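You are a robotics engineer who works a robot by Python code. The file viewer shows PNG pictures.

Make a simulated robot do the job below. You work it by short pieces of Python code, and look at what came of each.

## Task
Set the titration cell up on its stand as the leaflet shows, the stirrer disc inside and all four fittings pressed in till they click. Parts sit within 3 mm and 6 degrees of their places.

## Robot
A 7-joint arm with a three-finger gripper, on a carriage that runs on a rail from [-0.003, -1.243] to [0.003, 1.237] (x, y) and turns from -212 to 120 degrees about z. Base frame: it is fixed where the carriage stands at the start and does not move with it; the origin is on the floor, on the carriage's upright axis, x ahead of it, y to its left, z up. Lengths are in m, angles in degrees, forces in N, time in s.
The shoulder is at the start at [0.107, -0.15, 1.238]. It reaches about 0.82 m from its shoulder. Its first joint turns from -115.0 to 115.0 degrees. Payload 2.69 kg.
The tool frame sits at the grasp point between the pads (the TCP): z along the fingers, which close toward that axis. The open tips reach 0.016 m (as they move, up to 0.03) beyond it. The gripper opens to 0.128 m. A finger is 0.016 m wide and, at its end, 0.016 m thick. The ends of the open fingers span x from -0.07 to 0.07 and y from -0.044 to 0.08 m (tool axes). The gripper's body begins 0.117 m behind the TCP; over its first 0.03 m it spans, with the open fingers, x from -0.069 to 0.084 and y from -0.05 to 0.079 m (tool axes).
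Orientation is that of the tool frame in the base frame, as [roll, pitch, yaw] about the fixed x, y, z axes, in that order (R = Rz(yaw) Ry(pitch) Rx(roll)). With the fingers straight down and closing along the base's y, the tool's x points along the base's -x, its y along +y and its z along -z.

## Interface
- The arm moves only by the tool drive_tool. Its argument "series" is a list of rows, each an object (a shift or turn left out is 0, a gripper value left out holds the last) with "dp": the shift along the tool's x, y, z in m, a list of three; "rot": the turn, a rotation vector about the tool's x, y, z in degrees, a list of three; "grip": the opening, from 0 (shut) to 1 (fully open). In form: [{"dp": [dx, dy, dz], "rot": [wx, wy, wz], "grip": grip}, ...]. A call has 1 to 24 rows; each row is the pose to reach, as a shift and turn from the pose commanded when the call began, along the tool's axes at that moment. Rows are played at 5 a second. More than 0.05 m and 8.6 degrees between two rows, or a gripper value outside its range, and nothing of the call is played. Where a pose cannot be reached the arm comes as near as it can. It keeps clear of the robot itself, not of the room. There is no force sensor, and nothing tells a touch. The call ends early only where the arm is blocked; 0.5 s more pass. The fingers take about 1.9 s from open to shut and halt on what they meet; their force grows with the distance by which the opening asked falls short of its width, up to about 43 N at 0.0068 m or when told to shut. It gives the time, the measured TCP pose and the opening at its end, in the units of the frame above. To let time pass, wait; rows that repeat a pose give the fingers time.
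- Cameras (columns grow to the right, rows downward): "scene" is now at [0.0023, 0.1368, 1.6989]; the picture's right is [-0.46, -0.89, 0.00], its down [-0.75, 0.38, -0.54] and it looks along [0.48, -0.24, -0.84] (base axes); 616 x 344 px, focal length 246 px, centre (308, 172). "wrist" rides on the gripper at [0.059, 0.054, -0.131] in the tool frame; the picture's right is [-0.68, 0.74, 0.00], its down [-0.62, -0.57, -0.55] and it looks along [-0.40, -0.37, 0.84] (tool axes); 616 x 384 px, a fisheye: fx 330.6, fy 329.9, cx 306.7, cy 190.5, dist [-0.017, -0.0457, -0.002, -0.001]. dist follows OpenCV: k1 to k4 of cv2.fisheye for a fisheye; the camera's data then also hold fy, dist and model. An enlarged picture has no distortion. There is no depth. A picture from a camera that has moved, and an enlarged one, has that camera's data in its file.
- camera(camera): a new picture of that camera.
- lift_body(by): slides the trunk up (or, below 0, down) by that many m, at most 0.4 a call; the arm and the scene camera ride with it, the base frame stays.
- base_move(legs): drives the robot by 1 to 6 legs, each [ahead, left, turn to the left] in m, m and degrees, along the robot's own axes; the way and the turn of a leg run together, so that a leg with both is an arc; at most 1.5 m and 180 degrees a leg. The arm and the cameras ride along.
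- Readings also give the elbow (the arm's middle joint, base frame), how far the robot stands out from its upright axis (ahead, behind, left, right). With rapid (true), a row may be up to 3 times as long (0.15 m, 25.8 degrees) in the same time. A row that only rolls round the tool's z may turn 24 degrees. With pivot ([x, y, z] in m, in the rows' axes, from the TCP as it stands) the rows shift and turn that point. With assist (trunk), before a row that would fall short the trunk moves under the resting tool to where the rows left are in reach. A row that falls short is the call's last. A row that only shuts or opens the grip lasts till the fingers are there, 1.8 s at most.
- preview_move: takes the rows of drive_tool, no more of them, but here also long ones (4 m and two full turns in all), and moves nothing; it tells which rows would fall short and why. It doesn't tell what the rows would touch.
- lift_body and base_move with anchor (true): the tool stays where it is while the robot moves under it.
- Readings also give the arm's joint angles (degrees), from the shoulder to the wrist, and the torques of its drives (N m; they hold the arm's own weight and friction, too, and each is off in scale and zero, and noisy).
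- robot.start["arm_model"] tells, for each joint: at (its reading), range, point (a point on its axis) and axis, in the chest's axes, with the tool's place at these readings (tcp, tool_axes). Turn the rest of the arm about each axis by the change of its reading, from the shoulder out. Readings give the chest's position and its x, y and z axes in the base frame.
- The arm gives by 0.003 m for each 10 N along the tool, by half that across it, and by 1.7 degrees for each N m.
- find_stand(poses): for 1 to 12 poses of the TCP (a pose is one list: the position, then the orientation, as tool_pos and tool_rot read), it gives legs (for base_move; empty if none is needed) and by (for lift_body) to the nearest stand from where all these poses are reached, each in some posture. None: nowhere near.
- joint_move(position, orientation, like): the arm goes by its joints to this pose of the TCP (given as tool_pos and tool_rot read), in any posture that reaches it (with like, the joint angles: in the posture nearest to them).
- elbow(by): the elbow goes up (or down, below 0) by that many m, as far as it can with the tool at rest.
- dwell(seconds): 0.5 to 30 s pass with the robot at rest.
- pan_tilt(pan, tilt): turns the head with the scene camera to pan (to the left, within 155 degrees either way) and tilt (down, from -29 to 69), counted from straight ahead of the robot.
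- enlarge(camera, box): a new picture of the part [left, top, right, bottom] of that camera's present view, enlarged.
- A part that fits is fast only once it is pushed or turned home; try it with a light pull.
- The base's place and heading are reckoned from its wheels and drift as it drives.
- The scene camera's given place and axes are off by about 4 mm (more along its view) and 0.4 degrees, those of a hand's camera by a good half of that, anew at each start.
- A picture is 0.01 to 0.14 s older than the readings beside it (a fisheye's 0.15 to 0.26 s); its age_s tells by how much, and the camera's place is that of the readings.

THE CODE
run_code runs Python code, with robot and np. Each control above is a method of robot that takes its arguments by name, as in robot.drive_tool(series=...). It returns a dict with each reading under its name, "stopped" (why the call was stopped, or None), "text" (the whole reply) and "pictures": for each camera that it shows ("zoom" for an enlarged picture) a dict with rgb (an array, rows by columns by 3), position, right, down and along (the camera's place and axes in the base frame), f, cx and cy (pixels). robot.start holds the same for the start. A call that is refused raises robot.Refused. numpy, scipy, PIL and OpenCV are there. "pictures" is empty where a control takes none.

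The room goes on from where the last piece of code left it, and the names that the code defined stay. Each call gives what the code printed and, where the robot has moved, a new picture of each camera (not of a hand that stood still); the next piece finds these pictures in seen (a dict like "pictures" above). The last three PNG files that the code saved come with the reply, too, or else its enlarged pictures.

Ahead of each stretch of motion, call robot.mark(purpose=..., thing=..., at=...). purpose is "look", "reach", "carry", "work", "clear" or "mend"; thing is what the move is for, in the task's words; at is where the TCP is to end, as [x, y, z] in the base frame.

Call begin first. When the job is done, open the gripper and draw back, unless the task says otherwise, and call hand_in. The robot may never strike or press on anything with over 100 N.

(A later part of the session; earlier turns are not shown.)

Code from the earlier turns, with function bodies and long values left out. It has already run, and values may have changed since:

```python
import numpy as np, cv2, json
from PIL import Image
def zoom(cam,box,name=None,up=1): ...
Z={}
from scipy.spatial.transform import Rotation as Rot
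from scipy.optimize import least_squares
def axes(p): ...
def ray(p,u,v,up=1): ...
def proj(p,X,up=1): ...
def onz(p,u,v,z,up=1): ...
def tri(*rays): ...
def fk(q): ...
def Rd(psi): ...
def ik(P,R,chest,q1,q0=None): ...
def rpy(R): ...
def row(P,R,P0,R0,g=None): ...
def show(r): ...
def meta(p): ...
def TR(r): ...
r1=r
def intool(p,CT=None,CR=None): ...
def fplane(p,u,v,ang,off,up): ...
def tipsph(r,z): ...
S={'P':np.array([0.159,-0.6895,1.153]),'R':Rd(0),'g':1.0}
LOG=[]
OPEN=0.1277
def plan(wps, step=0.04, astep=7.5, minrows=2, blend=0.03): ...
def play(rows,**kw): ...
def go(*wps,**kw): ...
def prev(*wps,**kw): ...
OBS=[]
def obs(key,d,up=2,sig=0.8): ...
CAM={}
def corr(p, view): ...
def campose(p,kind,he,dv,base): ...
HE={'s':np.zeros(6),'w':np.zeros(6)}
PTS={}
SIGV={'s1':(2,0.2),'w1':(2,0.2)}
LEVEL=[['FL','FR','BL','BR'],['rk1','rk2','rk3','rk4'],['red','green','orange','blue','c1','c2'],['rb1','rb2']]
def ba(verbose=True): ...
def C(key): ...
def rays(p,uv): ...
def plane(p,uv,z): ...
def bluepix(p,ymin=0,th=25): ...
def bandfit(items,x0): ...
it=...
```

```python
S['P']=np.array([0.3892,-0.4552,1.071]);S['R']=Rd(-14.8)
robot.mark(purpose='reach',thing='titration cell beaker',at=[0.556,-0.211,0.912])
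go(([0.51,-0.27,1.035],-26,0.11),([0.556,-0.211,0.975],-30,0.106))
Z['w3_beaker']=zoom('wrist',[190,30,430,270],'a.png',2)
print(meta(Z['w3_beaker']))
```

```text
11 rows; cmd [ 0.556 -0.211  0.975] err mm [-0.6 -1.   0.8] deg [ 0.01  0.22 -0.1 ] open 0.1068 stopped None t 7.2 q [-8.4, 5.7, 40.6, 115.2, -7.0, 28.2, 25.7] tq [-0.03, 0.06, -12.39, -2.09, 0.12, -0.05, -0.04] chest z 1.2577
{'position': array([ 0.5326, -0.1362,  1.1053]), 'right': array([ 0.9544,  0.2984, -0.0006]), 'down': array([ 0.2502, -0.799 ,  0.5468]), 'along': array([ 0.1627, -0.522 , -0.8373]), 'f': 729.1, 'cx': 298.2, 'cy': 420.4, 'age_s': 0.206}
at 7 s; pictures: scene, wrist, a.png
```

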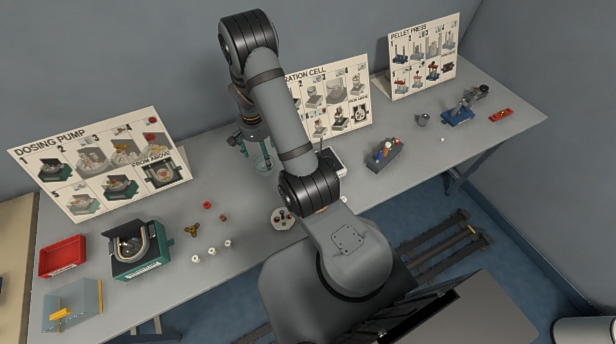

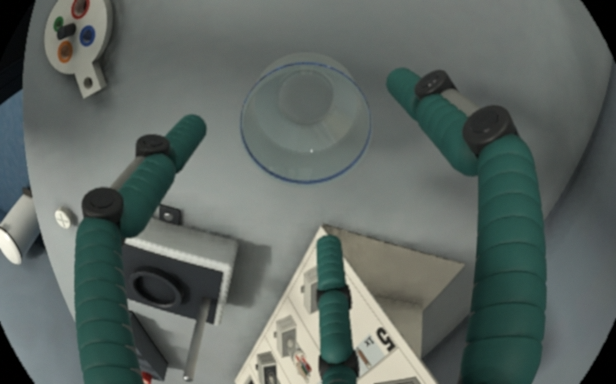

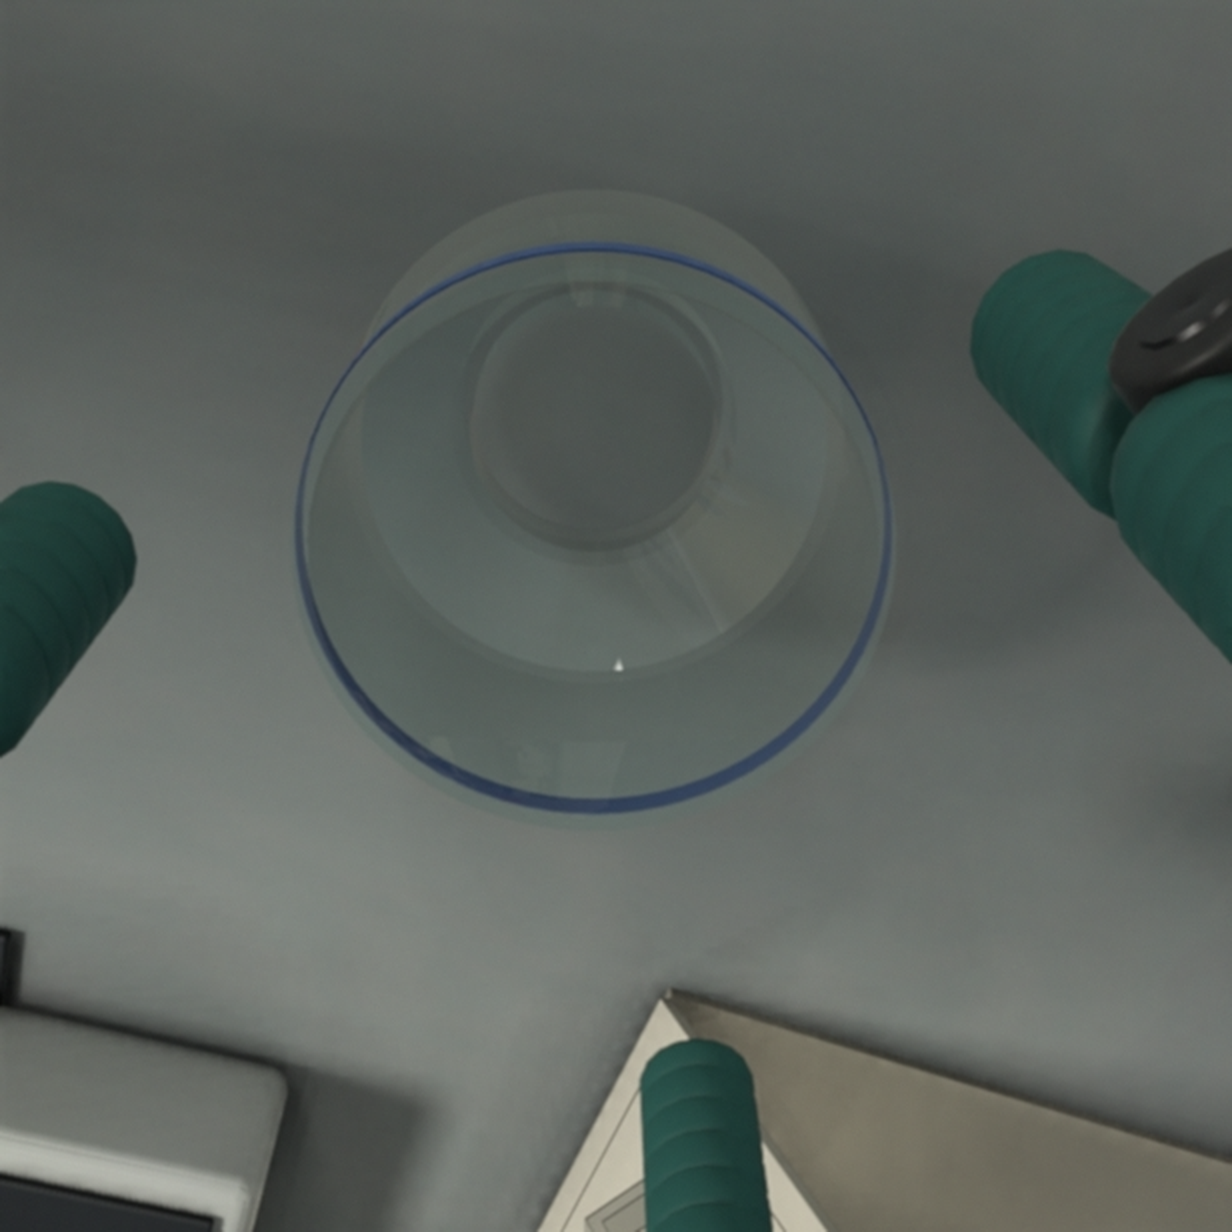

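```python
Z['w3_stand']=zoom('wrist',[110,200,250,384],'a.png',2)
Z['w3_lid']=zoom('wrist',[40,0,120,100],'b.png',2)
Z['s3_beaker']=zoom('scene',[225,125,295,182],'c.png',2)
print(meta(Z['w3_stand']),meta(Z['s3_beaker']))
```

```text
{'position': array([ 0.5326, -0.1362,  1.1053]), 'right': array([ 0.9544,  0.2984, -0.0006]), 'down': array([ 0.2502, -0.799 ,  0.5468]), 'along': array([ 0.1627, -0.522 , -0.8373]), 'f': 766.0, 'cx': 697.8, 'cy': -22.4, 'age_s': 0.206} {'position': array([ 0.0015, -0.1159,  1.6989]), 'right': array([-0.4532, -0.8914,  0.0001]), 'down': array([-0.7524,  0.3826, -0.5362]), 'along': array([ 0.4779, -0.2431, -0.8441]), 'f': 1481.7, 'cx': 597.7, 'cy': 283.6, 'age_s': 0.033}
at 7 s; pictures: a.png, b.png, c.png
```

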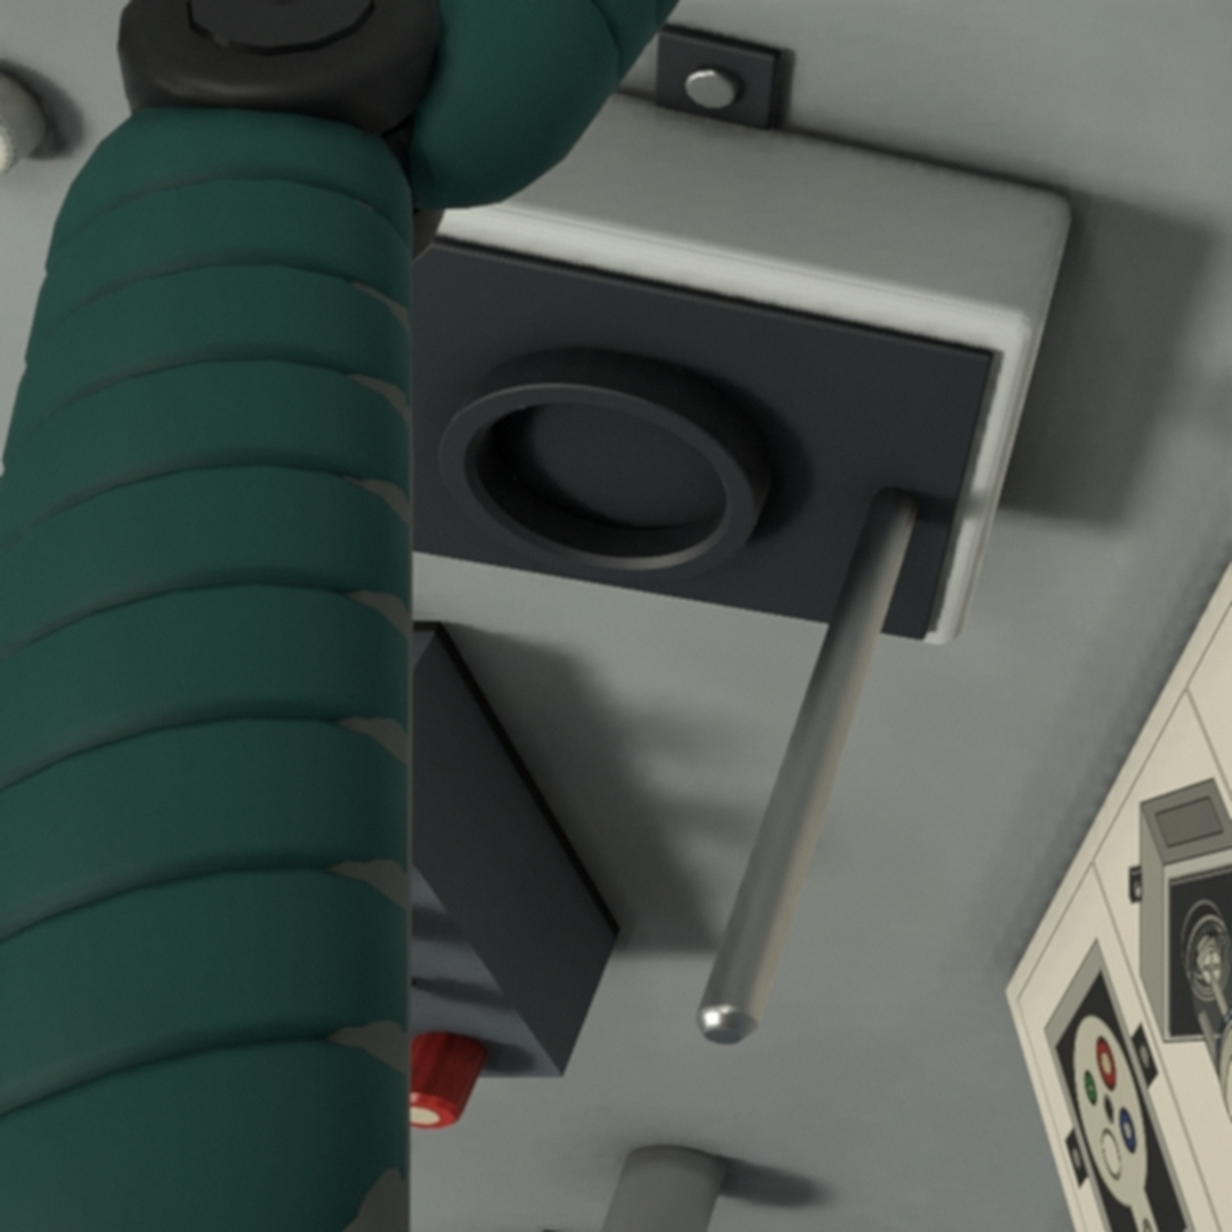

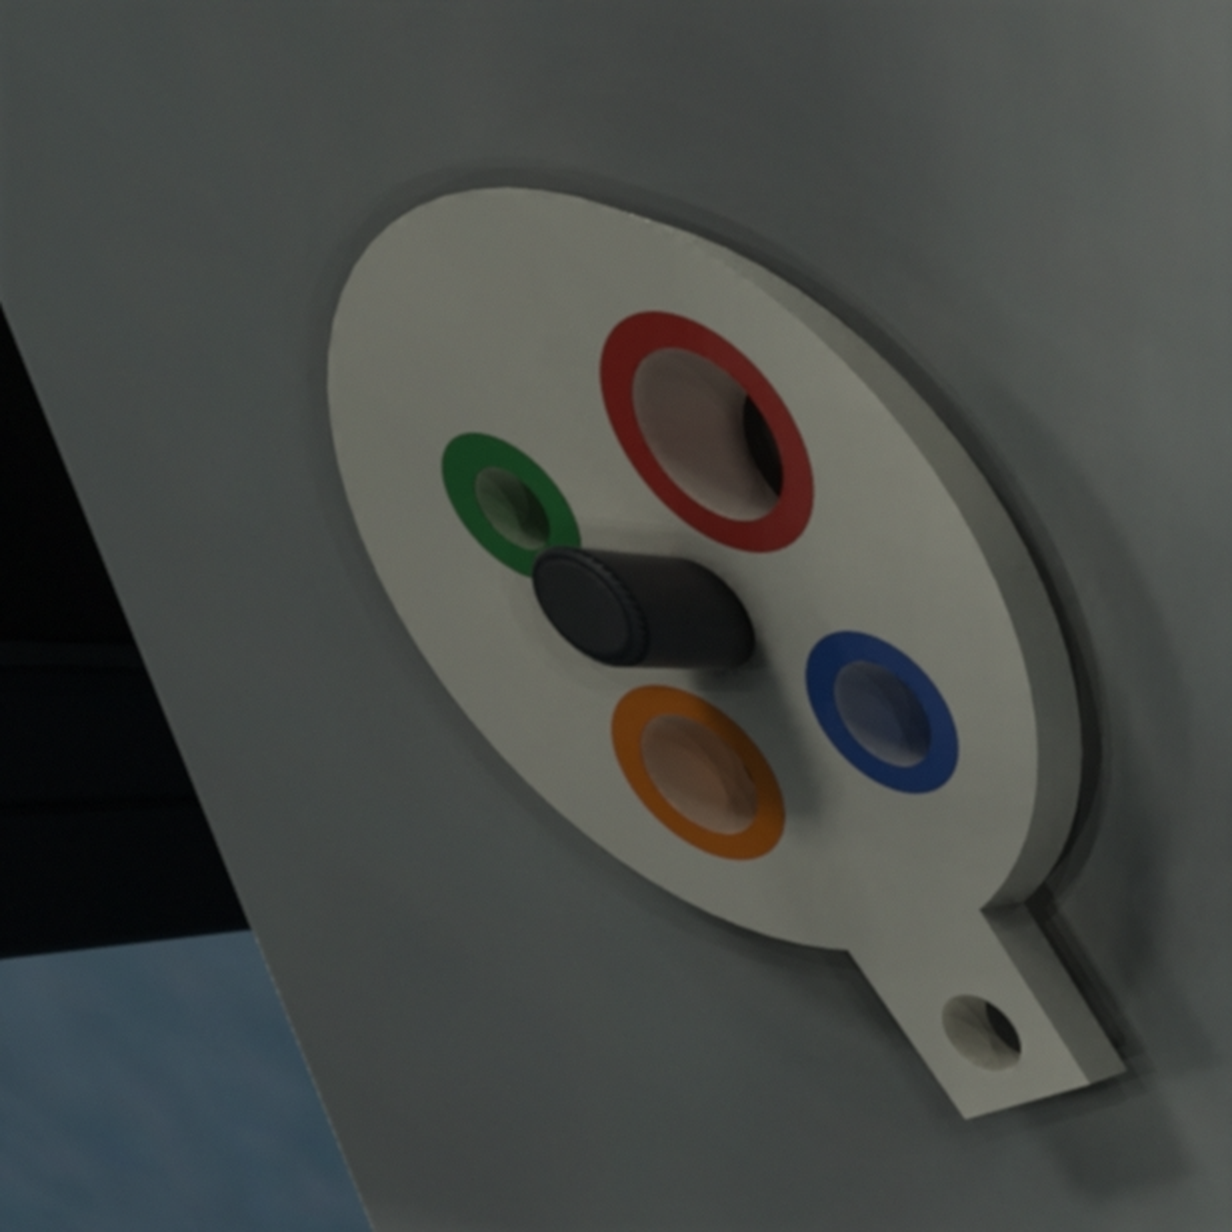

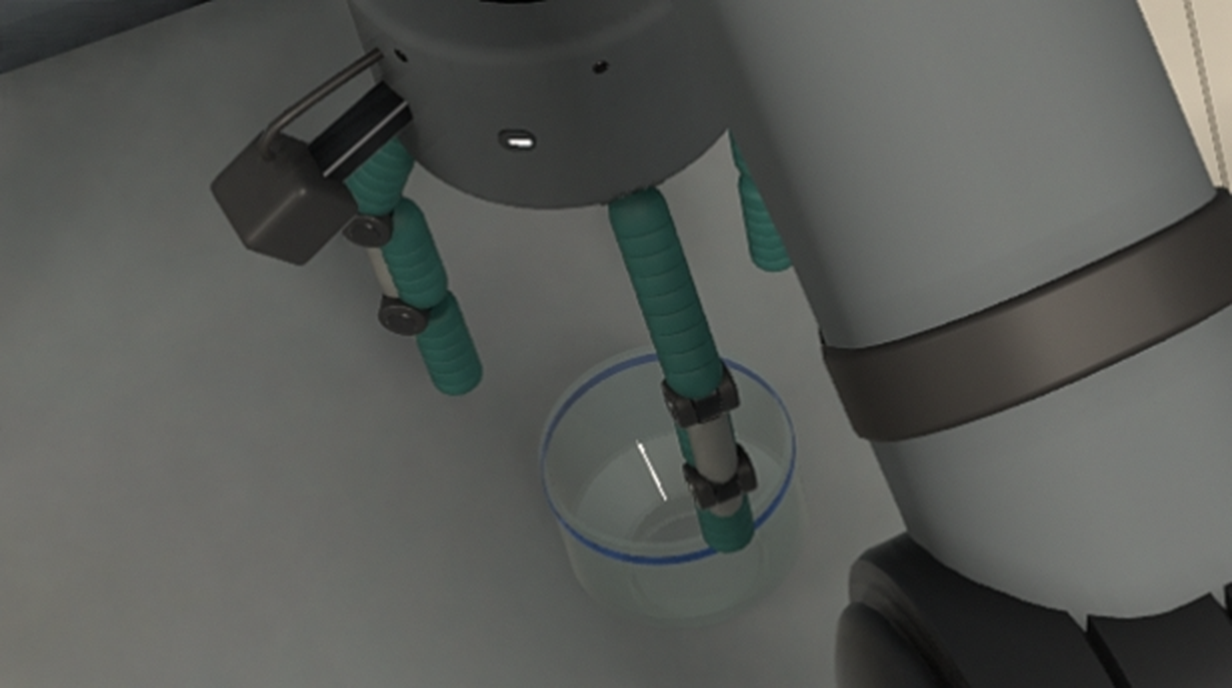

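```python
obs('w3_stand',dict(BL=(993,356),BR=(922,638),screw=(711,91),rod=(725,1031),rk4=(562,1076),rtop=(421,1116),rb2=(438,622)))
obs('w3_lid',dict(red=(706,434),green=(511,508),orange=(697,773),blue=(882,713),knob=(583,606),c1=(981,910),c2=(850,950),t1=(1089,1083),t2=(966,1118),thole=(982,1032)))
obs('s0_lid',dict(t1=(720,113),t2=(826,167),thole=(747,180)))
SIGV['w1']=(6,0.2)
ba()
it=[(C('s0_beaker'),bluepix(Z['s0_beaker']),.5),(C('s1_beaker'),bluepix(Z['s1_beaker']),.5),(C('w2_beaker'),bluepix(Z['w2_beaker'],350,15),1),(C('w3_beaker'),bluepix(Z['w3_beaker'],0,18),1)]
print(bandfit(it,[0.56,-0.21,0.915,0.04]))
for P,R,rr in LOG: print(TR(rr)[0]-P)
for k,rr in (('w2_stand',LOG[0][2]),('w3_stand',LOG[1][2])):
    P,R=TR(rr);print(R.T@(Z[k]['position']-P))
p=C('w3_beaker')
print('rim',plane(p,np.array([[594,829]])/2,0.922),'shoulder',[plane(p,np.array([[594,187]])/2,z) for z in (0.88,0.885)])
```

```text
rms 0.48 he [ 3.87  2.11 -5.36  0.04 -0.22  0.15] [ 1.65  0.53  1.33 -0.06 -0.01  0.12] base [-1.71 -0.97  0.01]
  s0 [-0.05  0.02  0.    0.02 -0.02  0.01]
  s1 [-0.86 -1.05  0.12  0.01  0.   -0.05]
  w0 [ 0.01 -0.03  0.57  0.02 -0.07 -0.01]
  w1 [-0.42  8.84  1.13 -0.13  0.13  0.04]
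  w2 [ 0.22  0.26 -0.35  0.08  0.03  0.09]
  w3 [-0.11 -0.24 -0.18 -0.07 -0.   -0.12]
bad []
red [ 0.3415 -0.165   0.8645]; green [ 0.314  -0.1816  0.8644]; orange [ 0.3303 -0.2091  0.8645]; blue [ 0.3581 -0.1926  0.8645]; knob [ 0.3358 -0.1871  0.8819]; c1 [ 0.368  -0.2166  0.8645]; c2 [ 0.347  -0.2291  0.8643]; FL [ 0.4072 -0.3858  0.892 ]; FR [ 0.407  -0.4853  0.8921]; BL [ 0.5268 -0.3857  0.8921]; BR [ 0.5263 -0.4855  0.8922]; screw [ 0.4569 -0.3675  0.8542]; tab1 [ 0.4685 -0.3579  0.8507]; tab2 [ 0.4458 -0.3578  0.8493]; rod [ 0.5138 -0.4359  0.9933]; btop [ 0.3741 -0.6175  0.9626]; otop [ 0.3875 -0.66    0.9633]; gtop [ 0.3992 -0.6995  0.9462]; rk2 [ 0.3942 -0.5882  0.8924]; rb2 [ 0.3942 -0.5884  0.8491]; rk4 [ 0.4478 -0.7559  0.8924]; rtop [ 0.4144 -0.7438  0.9105]; rk1 [ 0.341  -0.6051  0.8923]; rk3 [ 0.3943 -0.7728  0.8923]; rb1 [ 0.3414 -0.6051  0.8491]; t1 [ 0.3813 -0.2396  0.8645]; t2 [ 0.3607 -0.2519  0.8643]; thole [ 0.3654 -0.2361  0.8644]; 
(array([ 0.5568, -0.2107,  0.9163,  0.0402]), np.float64(0.7385665161298288))
[-0.0008  0.005   0.0011]
[-0.0006 -0.001   0.0008]
[ 0.0584  0.0518 -0.1303]
[ 0.0582  0.0539 -0.1294]
rim [[ 0.5687 -0.2495  0.922 ]] shoulder [array([[ 0.5447, -0.1716,  0.88  ]]), array([[ 0.5445, -0.1708,  0.885 ]])]
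at 7 s; pictures: none, as the robot has not moved
```

```python
def grip(w):
    return play([(S['P'],S['R'],w/OPEN)])
go(([0.557,-0.2105,0.914],-30,0.096),step=0.03)
grip(0.0765)
Z['w4_beaker']=zoom('wrist',[170,50,450,330],'a.png',2)
Z['s4_beaker']=zoom('scene',[232,135,295,185],'b.png',2)
print(meta(Z['w4_beaker']))
```

```text
5 rows; cmd [ 0.557  -0.2105  0.914 ] err mm [ 0.4 -0.1  1.5] deg [-0.05 -0.09 -0.2 ] open 0.0961 stopped None t 8.7 q [-8.9, 6.3, 51.3, 113.3, -4.2, 17.6, 28.3] tq [-0.56, 0.11, -13.02, -1.4, -0.1, -0.06, 0.06] chest z 1.2577
1 rows; cmd [ 0.557  -0.2105  0.914 ] err mm [-1.6 -1.1  2.4] deg [ 0.  -0.  -0.2] open 0.0794 stopped None t 9.7 q [-8.9, 6.3, 51.2, 113.3, -4.2, 17.8, 28.2] tq [-0.15, -0.16, -12.5, -1.59, -0.01, 0.0, 0.02] chest z 1.2578
{'position': array([ 0.5326, -0.1365,  1.0465]), 'right': array([0.955 , 0.2967, 0.0016]), 'down': array([ 0.2473, -0.7993,  0.5476]), 'along': array([ 0.1637, -0.5225, -0.8368]), 'f': 623.9, 'cx': 299.5, 'cy': 309.2, 'age_s': 0.208}
at 10 s; pictures: scene, wrist, a.png, b.png
```

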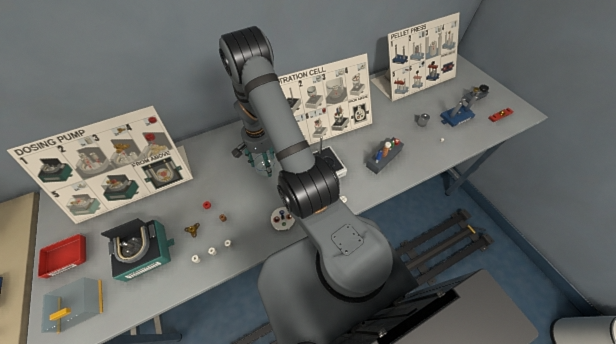

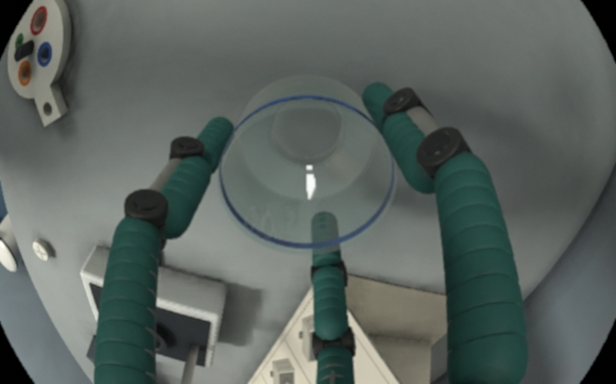

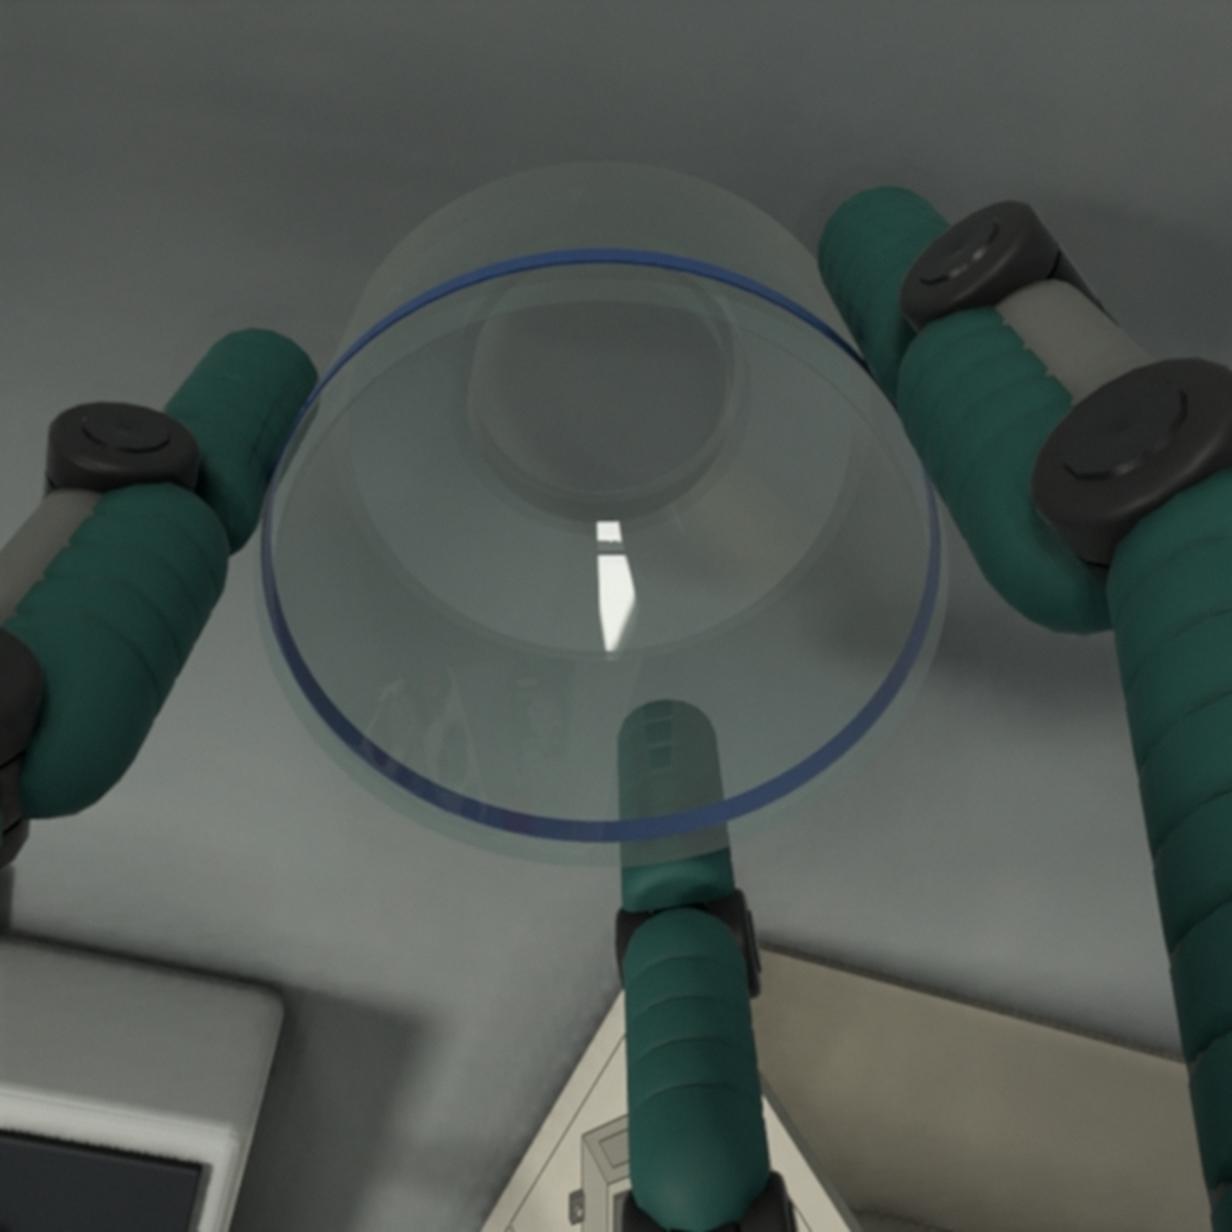

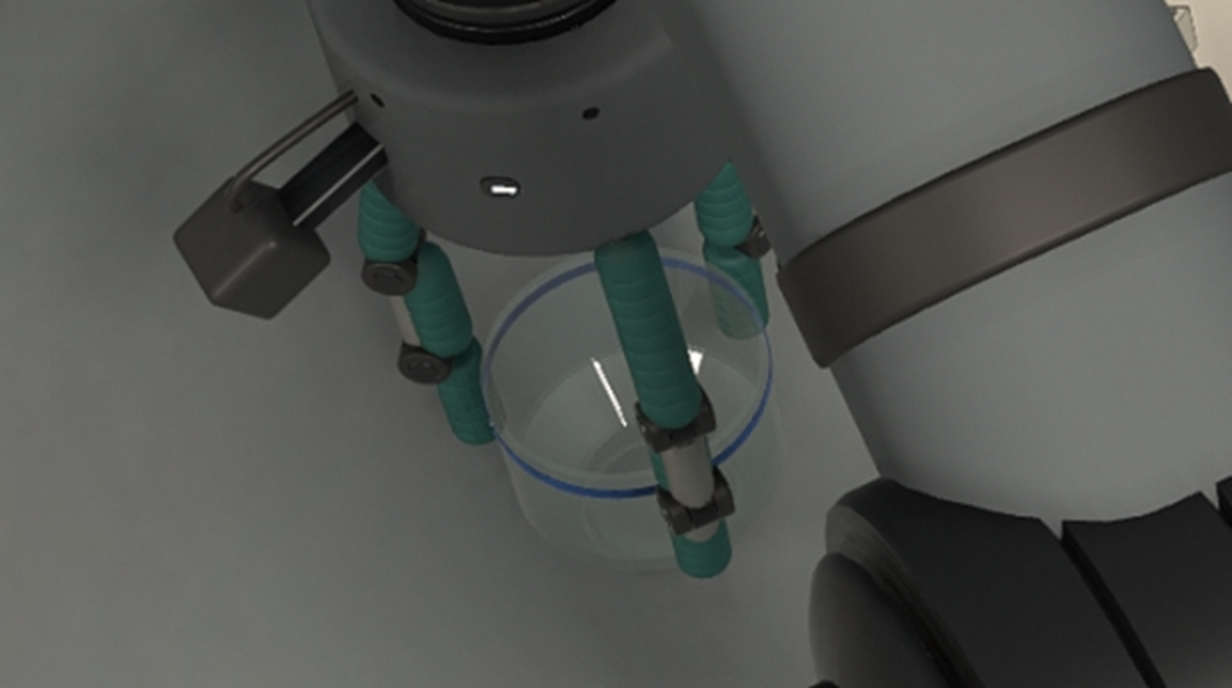

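```python
def bandin(p,r=0.0402,x0=None,th=18):
    uv=bluepix(p,0,th)
    def f(x): return (np.linalg.norm(plane(p,uv,x[2])[:,:2]-x[:2],axis=1)-r)*1000
    s=least_squares(f,x0,x_scale=1e-3,loss='soft_l1');return s.x,np.std(s.fun)
b4=bandin(C('w4_beaker'),x0=[0.557,-0.21,0.916]);print(b4, b4[0]-S['P'])
robot.mark(purpose='carry',thing='titration cell beaker',at=[0.456,-0.4355,0.958])
go(([0.555,-0.212,0.95],-30),([0.49,-0.27,0.992],-30),([0.454,-0.36,0.992],-30),([0.456,-0.4355,0.982],-30),step=0.035)
Z['w5_beaker']=zoom('wrist',[160,20,460,320],'a.png',2)
Z['w5_ring']=zoom('wrist',[235,60,385,210],'b.png',2)
print(meta(Z['w5_beaker']))
b5=bandin(C('w5_beaker'),x0=[0.456,-0.435,0.985]);print(b5,b5[0]-S['P'])
```

```text
(array([ 0.5585, -0.2131,  0.9171]), np.float64(0.7775608720449867)) [ 0.0015 -0.0026  0.0031]
11 rows; cmd [ 0.456  -0.4355  0.982 ] err mm [ 1.4 -0.7 -1.3] deg [ 0.22 -0.01  0.2 ] open 0.0766 stopped None t 12.4 q [17.1, 12.3, 34.0, 131.0, -3.8, 17.5, -4.4] tq [-0.77, 0.56, -10.85, -1.34, -0.08, -0.08, 0.0] chest z 1.2577
{'position': array([ 0.434 , -0.3609,  1.1118]), 'right': array([0.9536, 0.301 , 0.0002]), 'down': array([ 0.252 , -0.799 ,  0.5459]), 'along': array([ 0.1644, -0.5205, -0.8379]), 'f': 552.4, 'cx': 299.4, 'cy': 357.8, 'age_s': 0.227}
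(array([ 0.4719, -0.3796,  1.111 ]), np.float64(0.0)) [0.0159 0.0559 0.129 ]
at 12 s; pictures: scene, wrist, a.png, b.png
```

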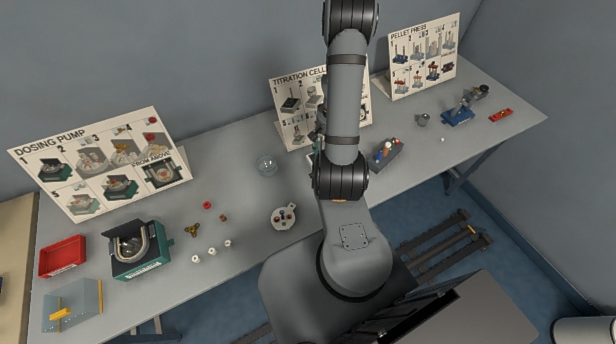

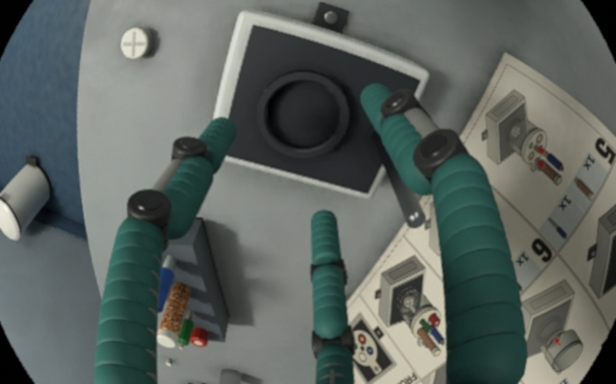

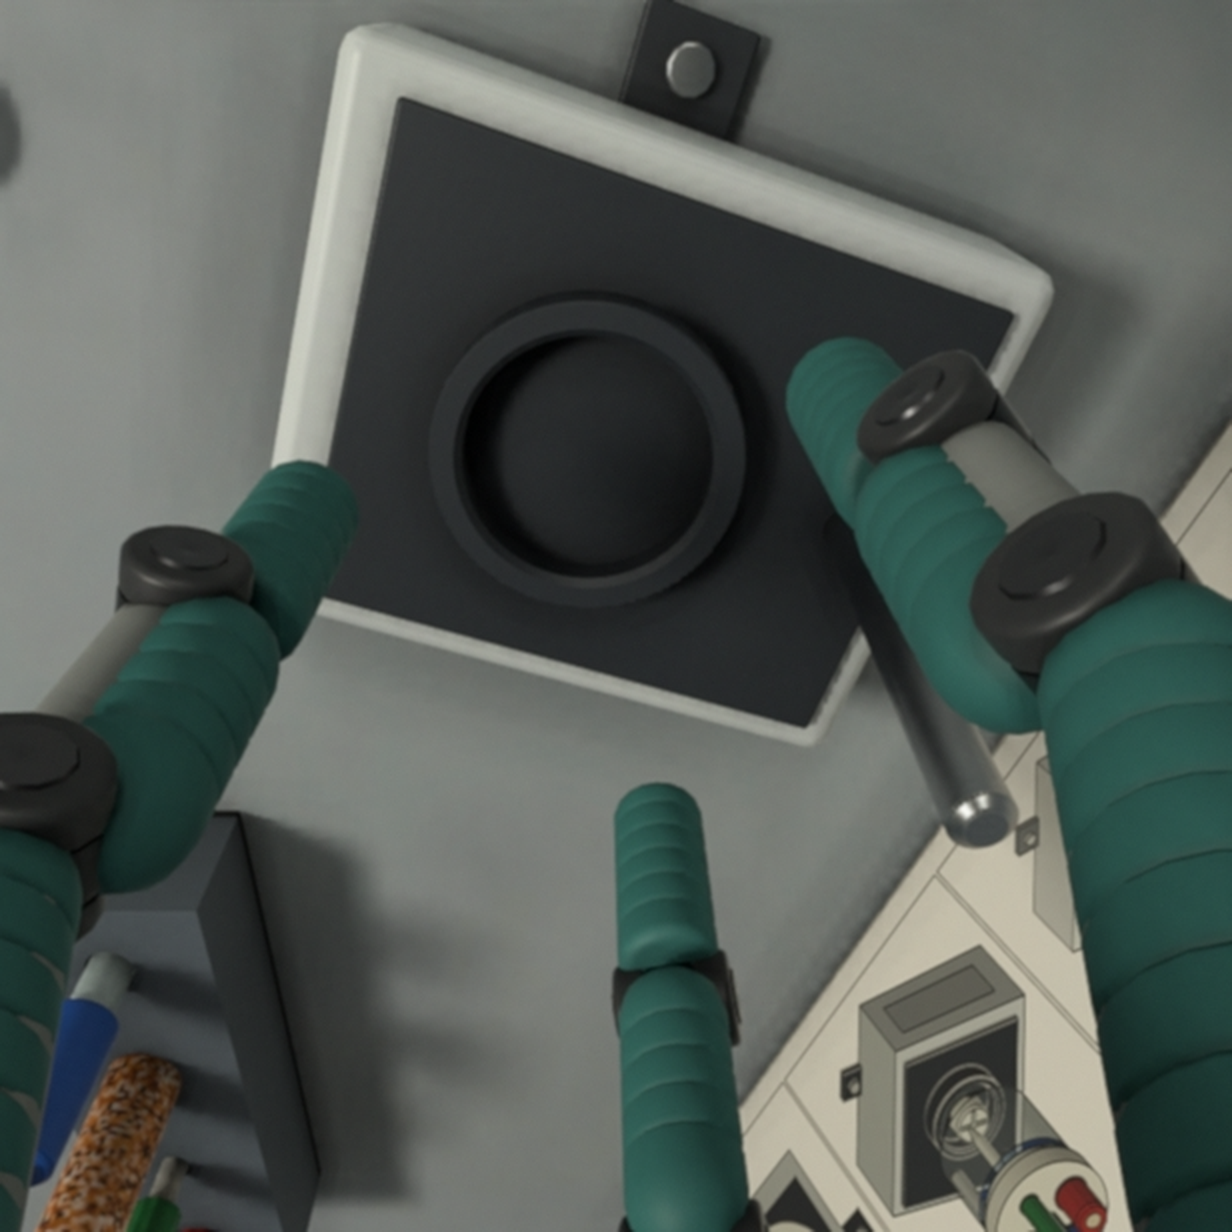

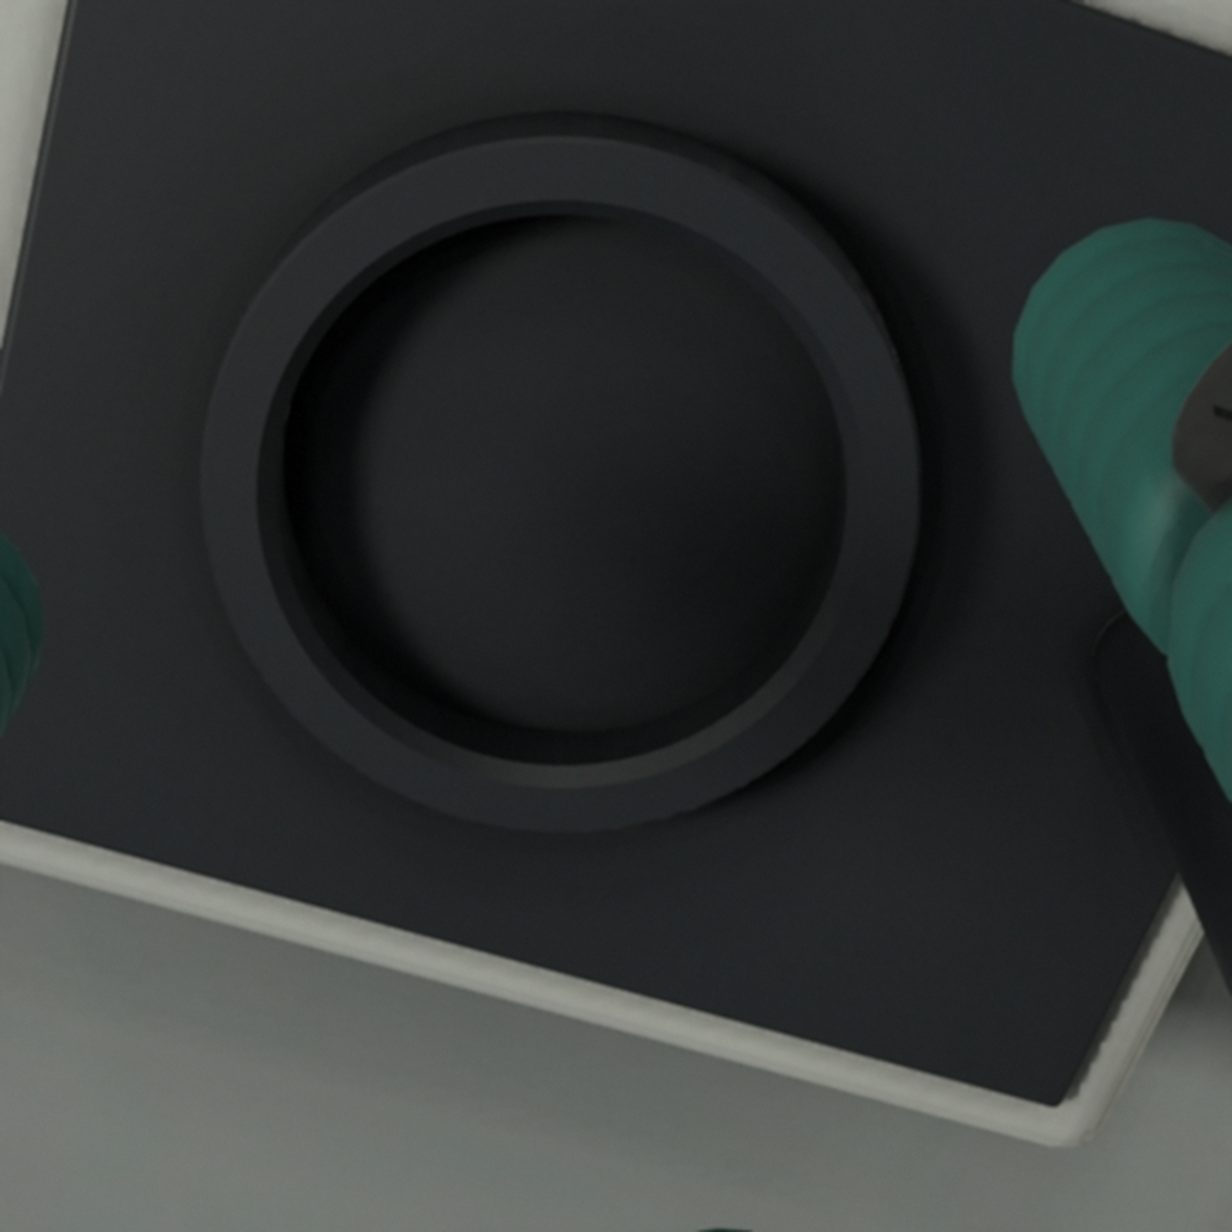

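```python
Z['s5_beaker']=zoom('scene',[240,148,290,182],'a.png',2)
Z['w5_rack']=zoom('wrist',[140,210,260,360],'b.png',2)
Z['w5_disc']=zoom('wrist',[110,15,165,70],'c.png',1.5)
for k in ('s2_beaker','s5_beaker','s4_beaker'):
    p=corr(Z[k],'sX');print(k,bandfit([(p,bluepix(p),1)],[0.56,-0.21,0.915,0.04]) if 0 else '',end=' ')
    uv=bluepix(p);s=least_squares(lambda x:(np.linalg.norm(plane(p,uv,0.9163)[:,:2]-x[:2],axis=1)-x[2])*1000,[0.56,-0.21,0.04],x_scale=1e-3);print(s.x,s.fun.std())
print(LOG[-2][2]['text'])
```

```text
s2_beaker  [ 0.5583 -0.2088  0.0404] 0.8269496907062454
s5_beaker  [ 0.5534 -0.2143  0.0403] 0.7712527399796607
s4_beaker  [ 0.5607 -0.2101  0.0403] 0.6168667302973415
clock: 9.7
tool_pos: [0.5554, -0.2116, 0.9164]
tool_rot: [180.0, 0.0, 149.8]
opening: 0.0794
joint angles: [-8.9, 6.3, 51.2, 113.3, -4.2, 17.8, 28.2]
joint torques: [-0.15, -0.16, -12.5, -1.59, -0.01, 0.0, 0.02]
elbow: [0.4595, -0.214, 1.4111]
joints allow a turn about the tool's z of: [160.0, -210.0]
trunk travel left (down, up): [-0.875, 0.115]
robot x, y, heading: [-0.0018, -0.2547, 0.2]
stands out: [0.628, 0.219, 1.7, 1.201]
chest position: [-0.0007, -0.2529, 1.2578]
chest axes: [[1.0, 0.0029, 0.0003], [-0.0029, 1.0, 0.0], [-0.0003, 0.0, 1.0]]
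head pan, tilt: [-27.1, 57.6]
at 12 s; pictures: a.png, b.png, c.png
```

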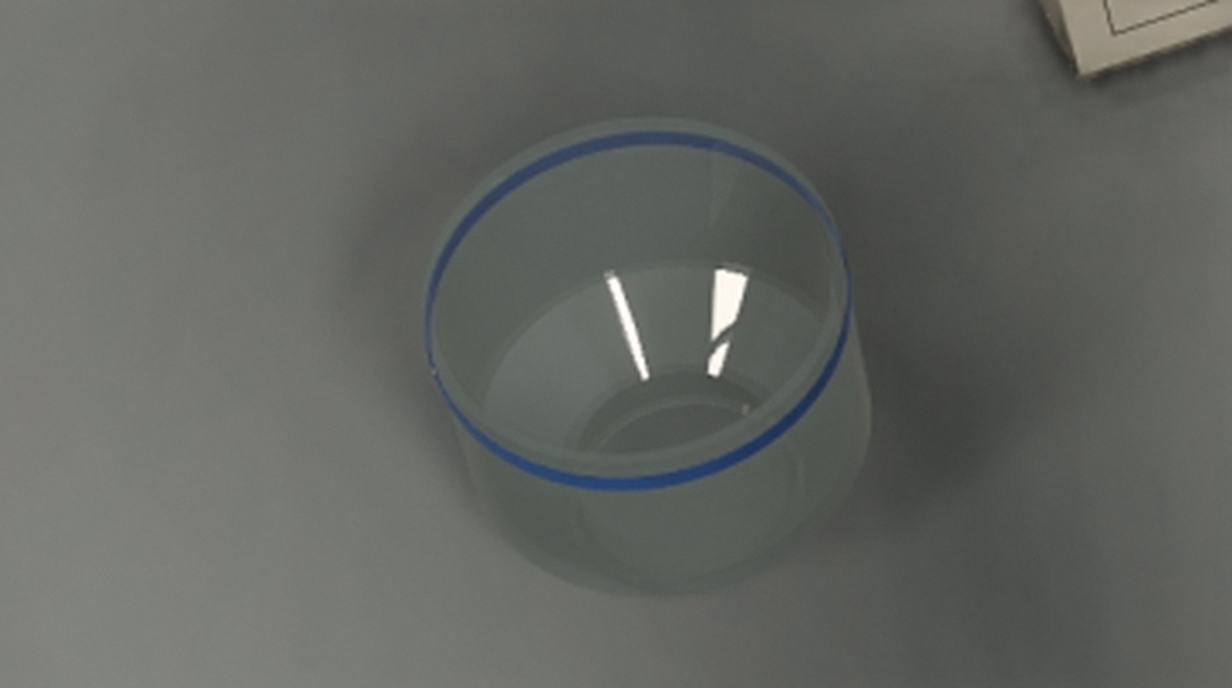

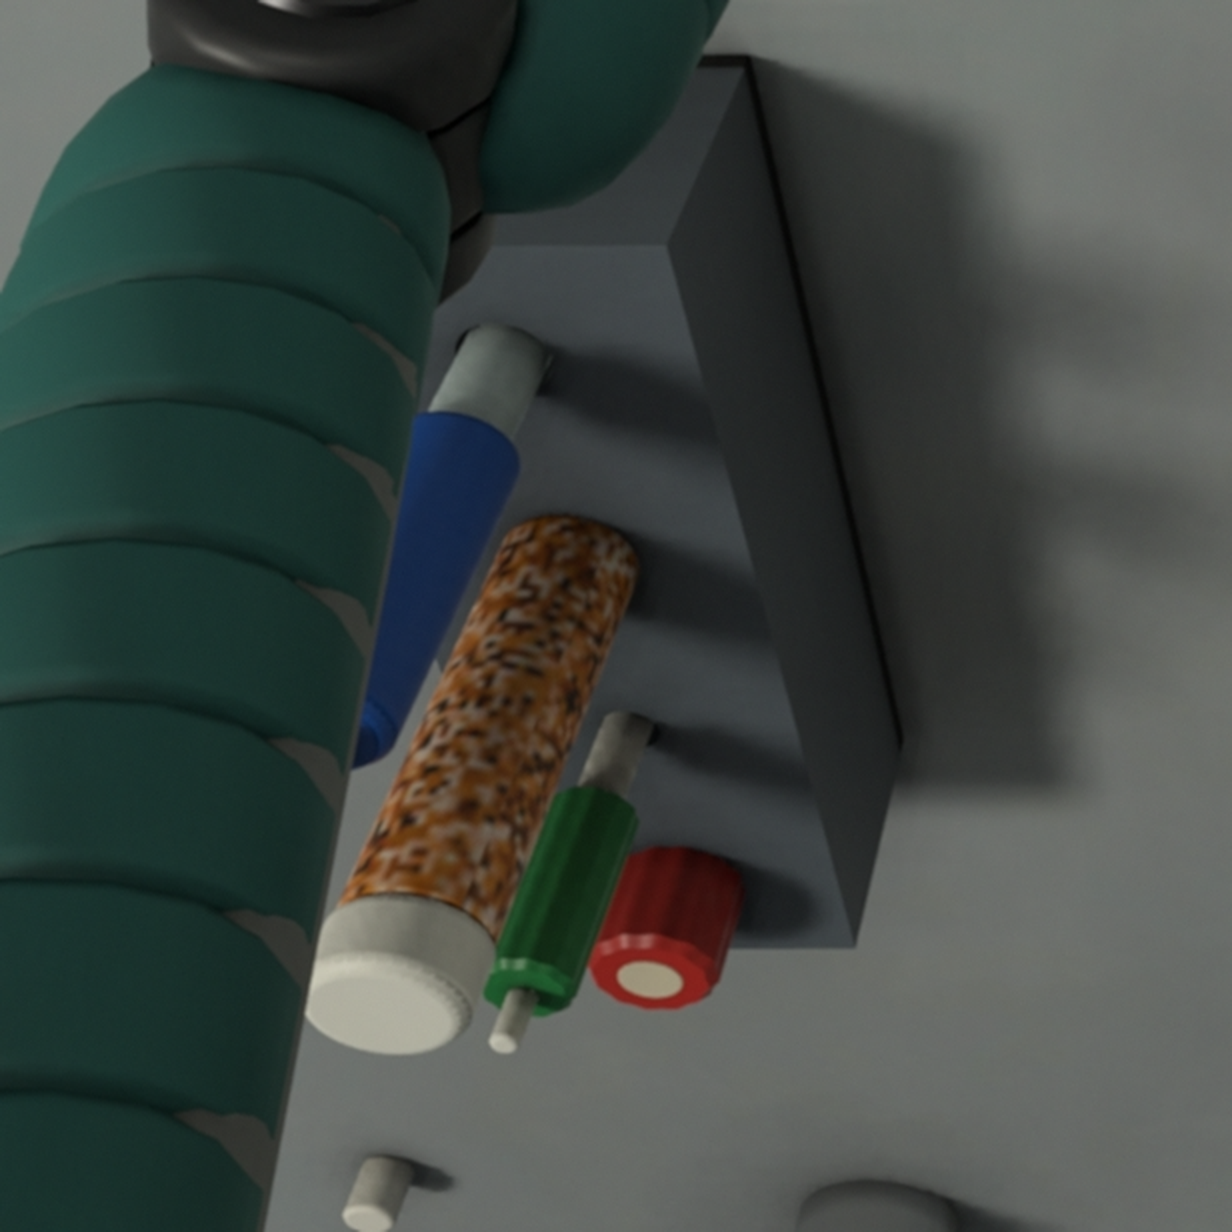

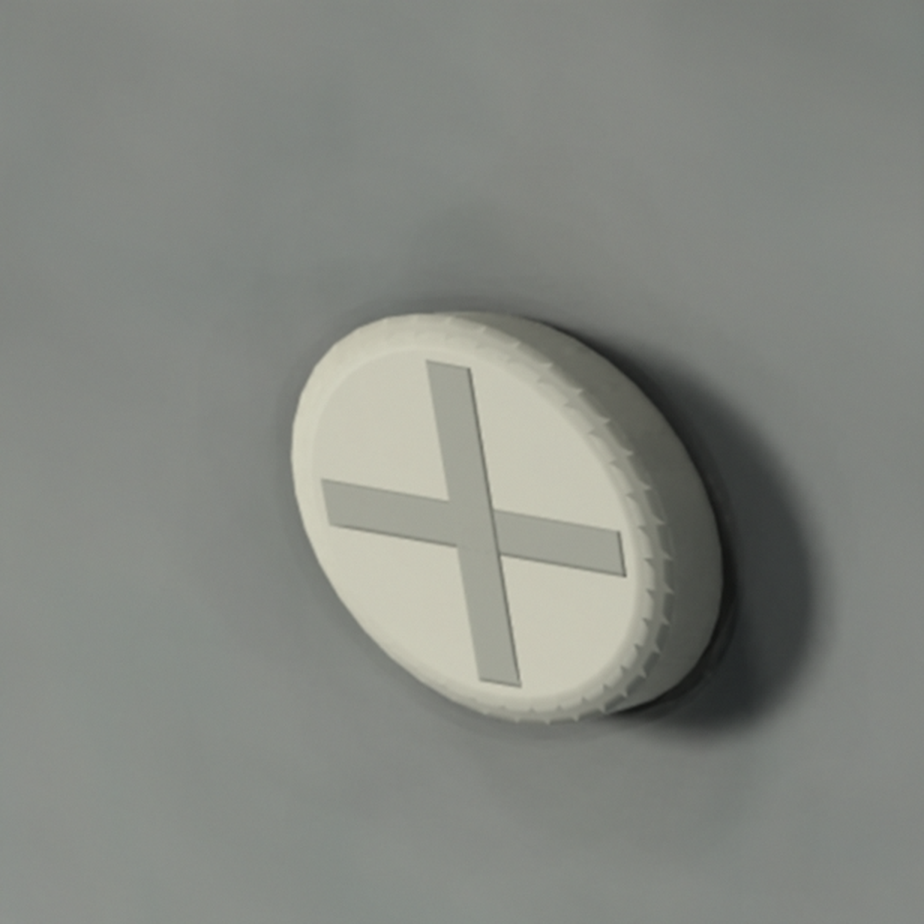

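```python
def warp(src,dst):
    H=np.array([[dst['f']/src['f'],0,dst['cx']-src['cx']*dst['f']/src['f']],[0,dst['f']/src['f'],dst['cy']-src['cy']*dst['f']/src['f']]])
    H[:,2]+=0.5*H[0,0]-0.5
    return cv2.warpAffine(src['rgb'],H,dst['rgb'].shape[1::-1],flags=cv2.INTER_CUBIC)
def fmask(a):
    a=a.astype(float);return ((a[...,1]-a[...,0])>0.28*a[...,1]).astype(np.uint8)
a=Z['w4_beaker']['rgb'];b=warp(Z['w5_beaker'],Z['w4_beaker'])
A=cv2.resize(a,None,fx=2,fy=2,interpolation=cv2.INTER_CUBIC);B=cv2.resize(b,None,fx=2,fy=2,interpolation=cv2.INTER_CUBIC)
cs,_=cv2.findContours(fmask(B),cv2.RETR_LIST,cv2.CHAIN_APPROX_NONE)
cv2.drawContours(A,[c for c in cs if len(c)>200],-1,(255,0,0),1)
Image.fromarray(A).save('a.png')
obs('w5_beaker',dict(FL=(401,99),BL=(1015,315),BR=(806,728),screw=(691,70),rod=(984,828)))
obs('w5_rack',dict(otop=(388,1010),gtop=(503,1043),rtop=(650,980),rk2=(667,244),rk4=(856,947),rb2=(750,56)))
obs('w5_disc',dict(disc=(474,527)),up=1.5)
ba()
```

```text
rms 0.5 he [ 4.45  1.78 -4.94  0.02 -0.23  0.13] [ 1.29  0.81  1.91 -0.02  0.02  0.1 ] base [-1.46 -0.95 -0.02]
  s0 [-0.05  0.   -0.01  0.02 -0.01  0.02]
  s1 [-0.81 -0.99  0.39  0.01 -0.   -0.07]
  w0 [ 0.01 -0.01  0.7   0.   -0.08 -0.03]
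  w1 [-0.3   8.16  1.3  -0.12  0.14  0.03]
  w2 [ 0.44  0.21 -0.35  0.06  0.03  0.06]
  w3 [ 0.   -0.24 -0.05 -0.09 -0.03 -0.13]
  w5 [-0.34  0.05 -0.22  0.07  0.03  0.05]
bad []
red [ 0.3417 -0.1657  0.8643]; green [ 0.3141 -0.1822  0.8642]; orange [ 0.3305 -0.2097  0.8642]; blue [ 0.3582 -0.1932  0.8643]; knob [ 0.3359 -0.1877  0.8817]; c1 [ 0.3681 -0.2172  0.8642]; c2 [ 0.3471 -0.2297  0.8641]; FL [ 0.4074 -0.3864  0.8916]; FR [ 0.4072 -0.4859  0.8916]; BL [ 0.527  -0.3865  0.8916]; BR [ 0.5265 -0.4861  0.8918]; screw [ 0.4571 -0.3681  0.8539]; tab1 [ 0.4687 -0.3585  0.8503]; tab2 [ 0.446  -0.3584  0.8489]; rod [ 0.5139 -0.4365  0.993 ]; disc [ 0.3055 -0.4233  0.8585]; btop [ 0.3744 -0.6183  0.962 ]; otop [ 0.388  -0.661   0.9627]; gtop [ 0.3994 -0.7003  0.9457]; rk2 [ 0.3946 -0.589   0.8917]; rb2 [ 0.3945 -0.5891  0.8485]; rk4 [ 0.448  -0.7568  0.8918]; rtop [ 0.4145 -0.7445  0.9101]; rk1 [ 0.3413 -0.6059  0.8916]; rk3 [ 0.3946 -0.7737  0.8917]; rb1 [ 0.3416 -0.6059  0.8485]; t1 [ 0.3815 -0.2402  0.8643]; t2 [ 0.3609 -0.2525  0.8641]; thole [ 0.3656 -0.2367  0.8642];
at 12 s; pictures: a.png
```

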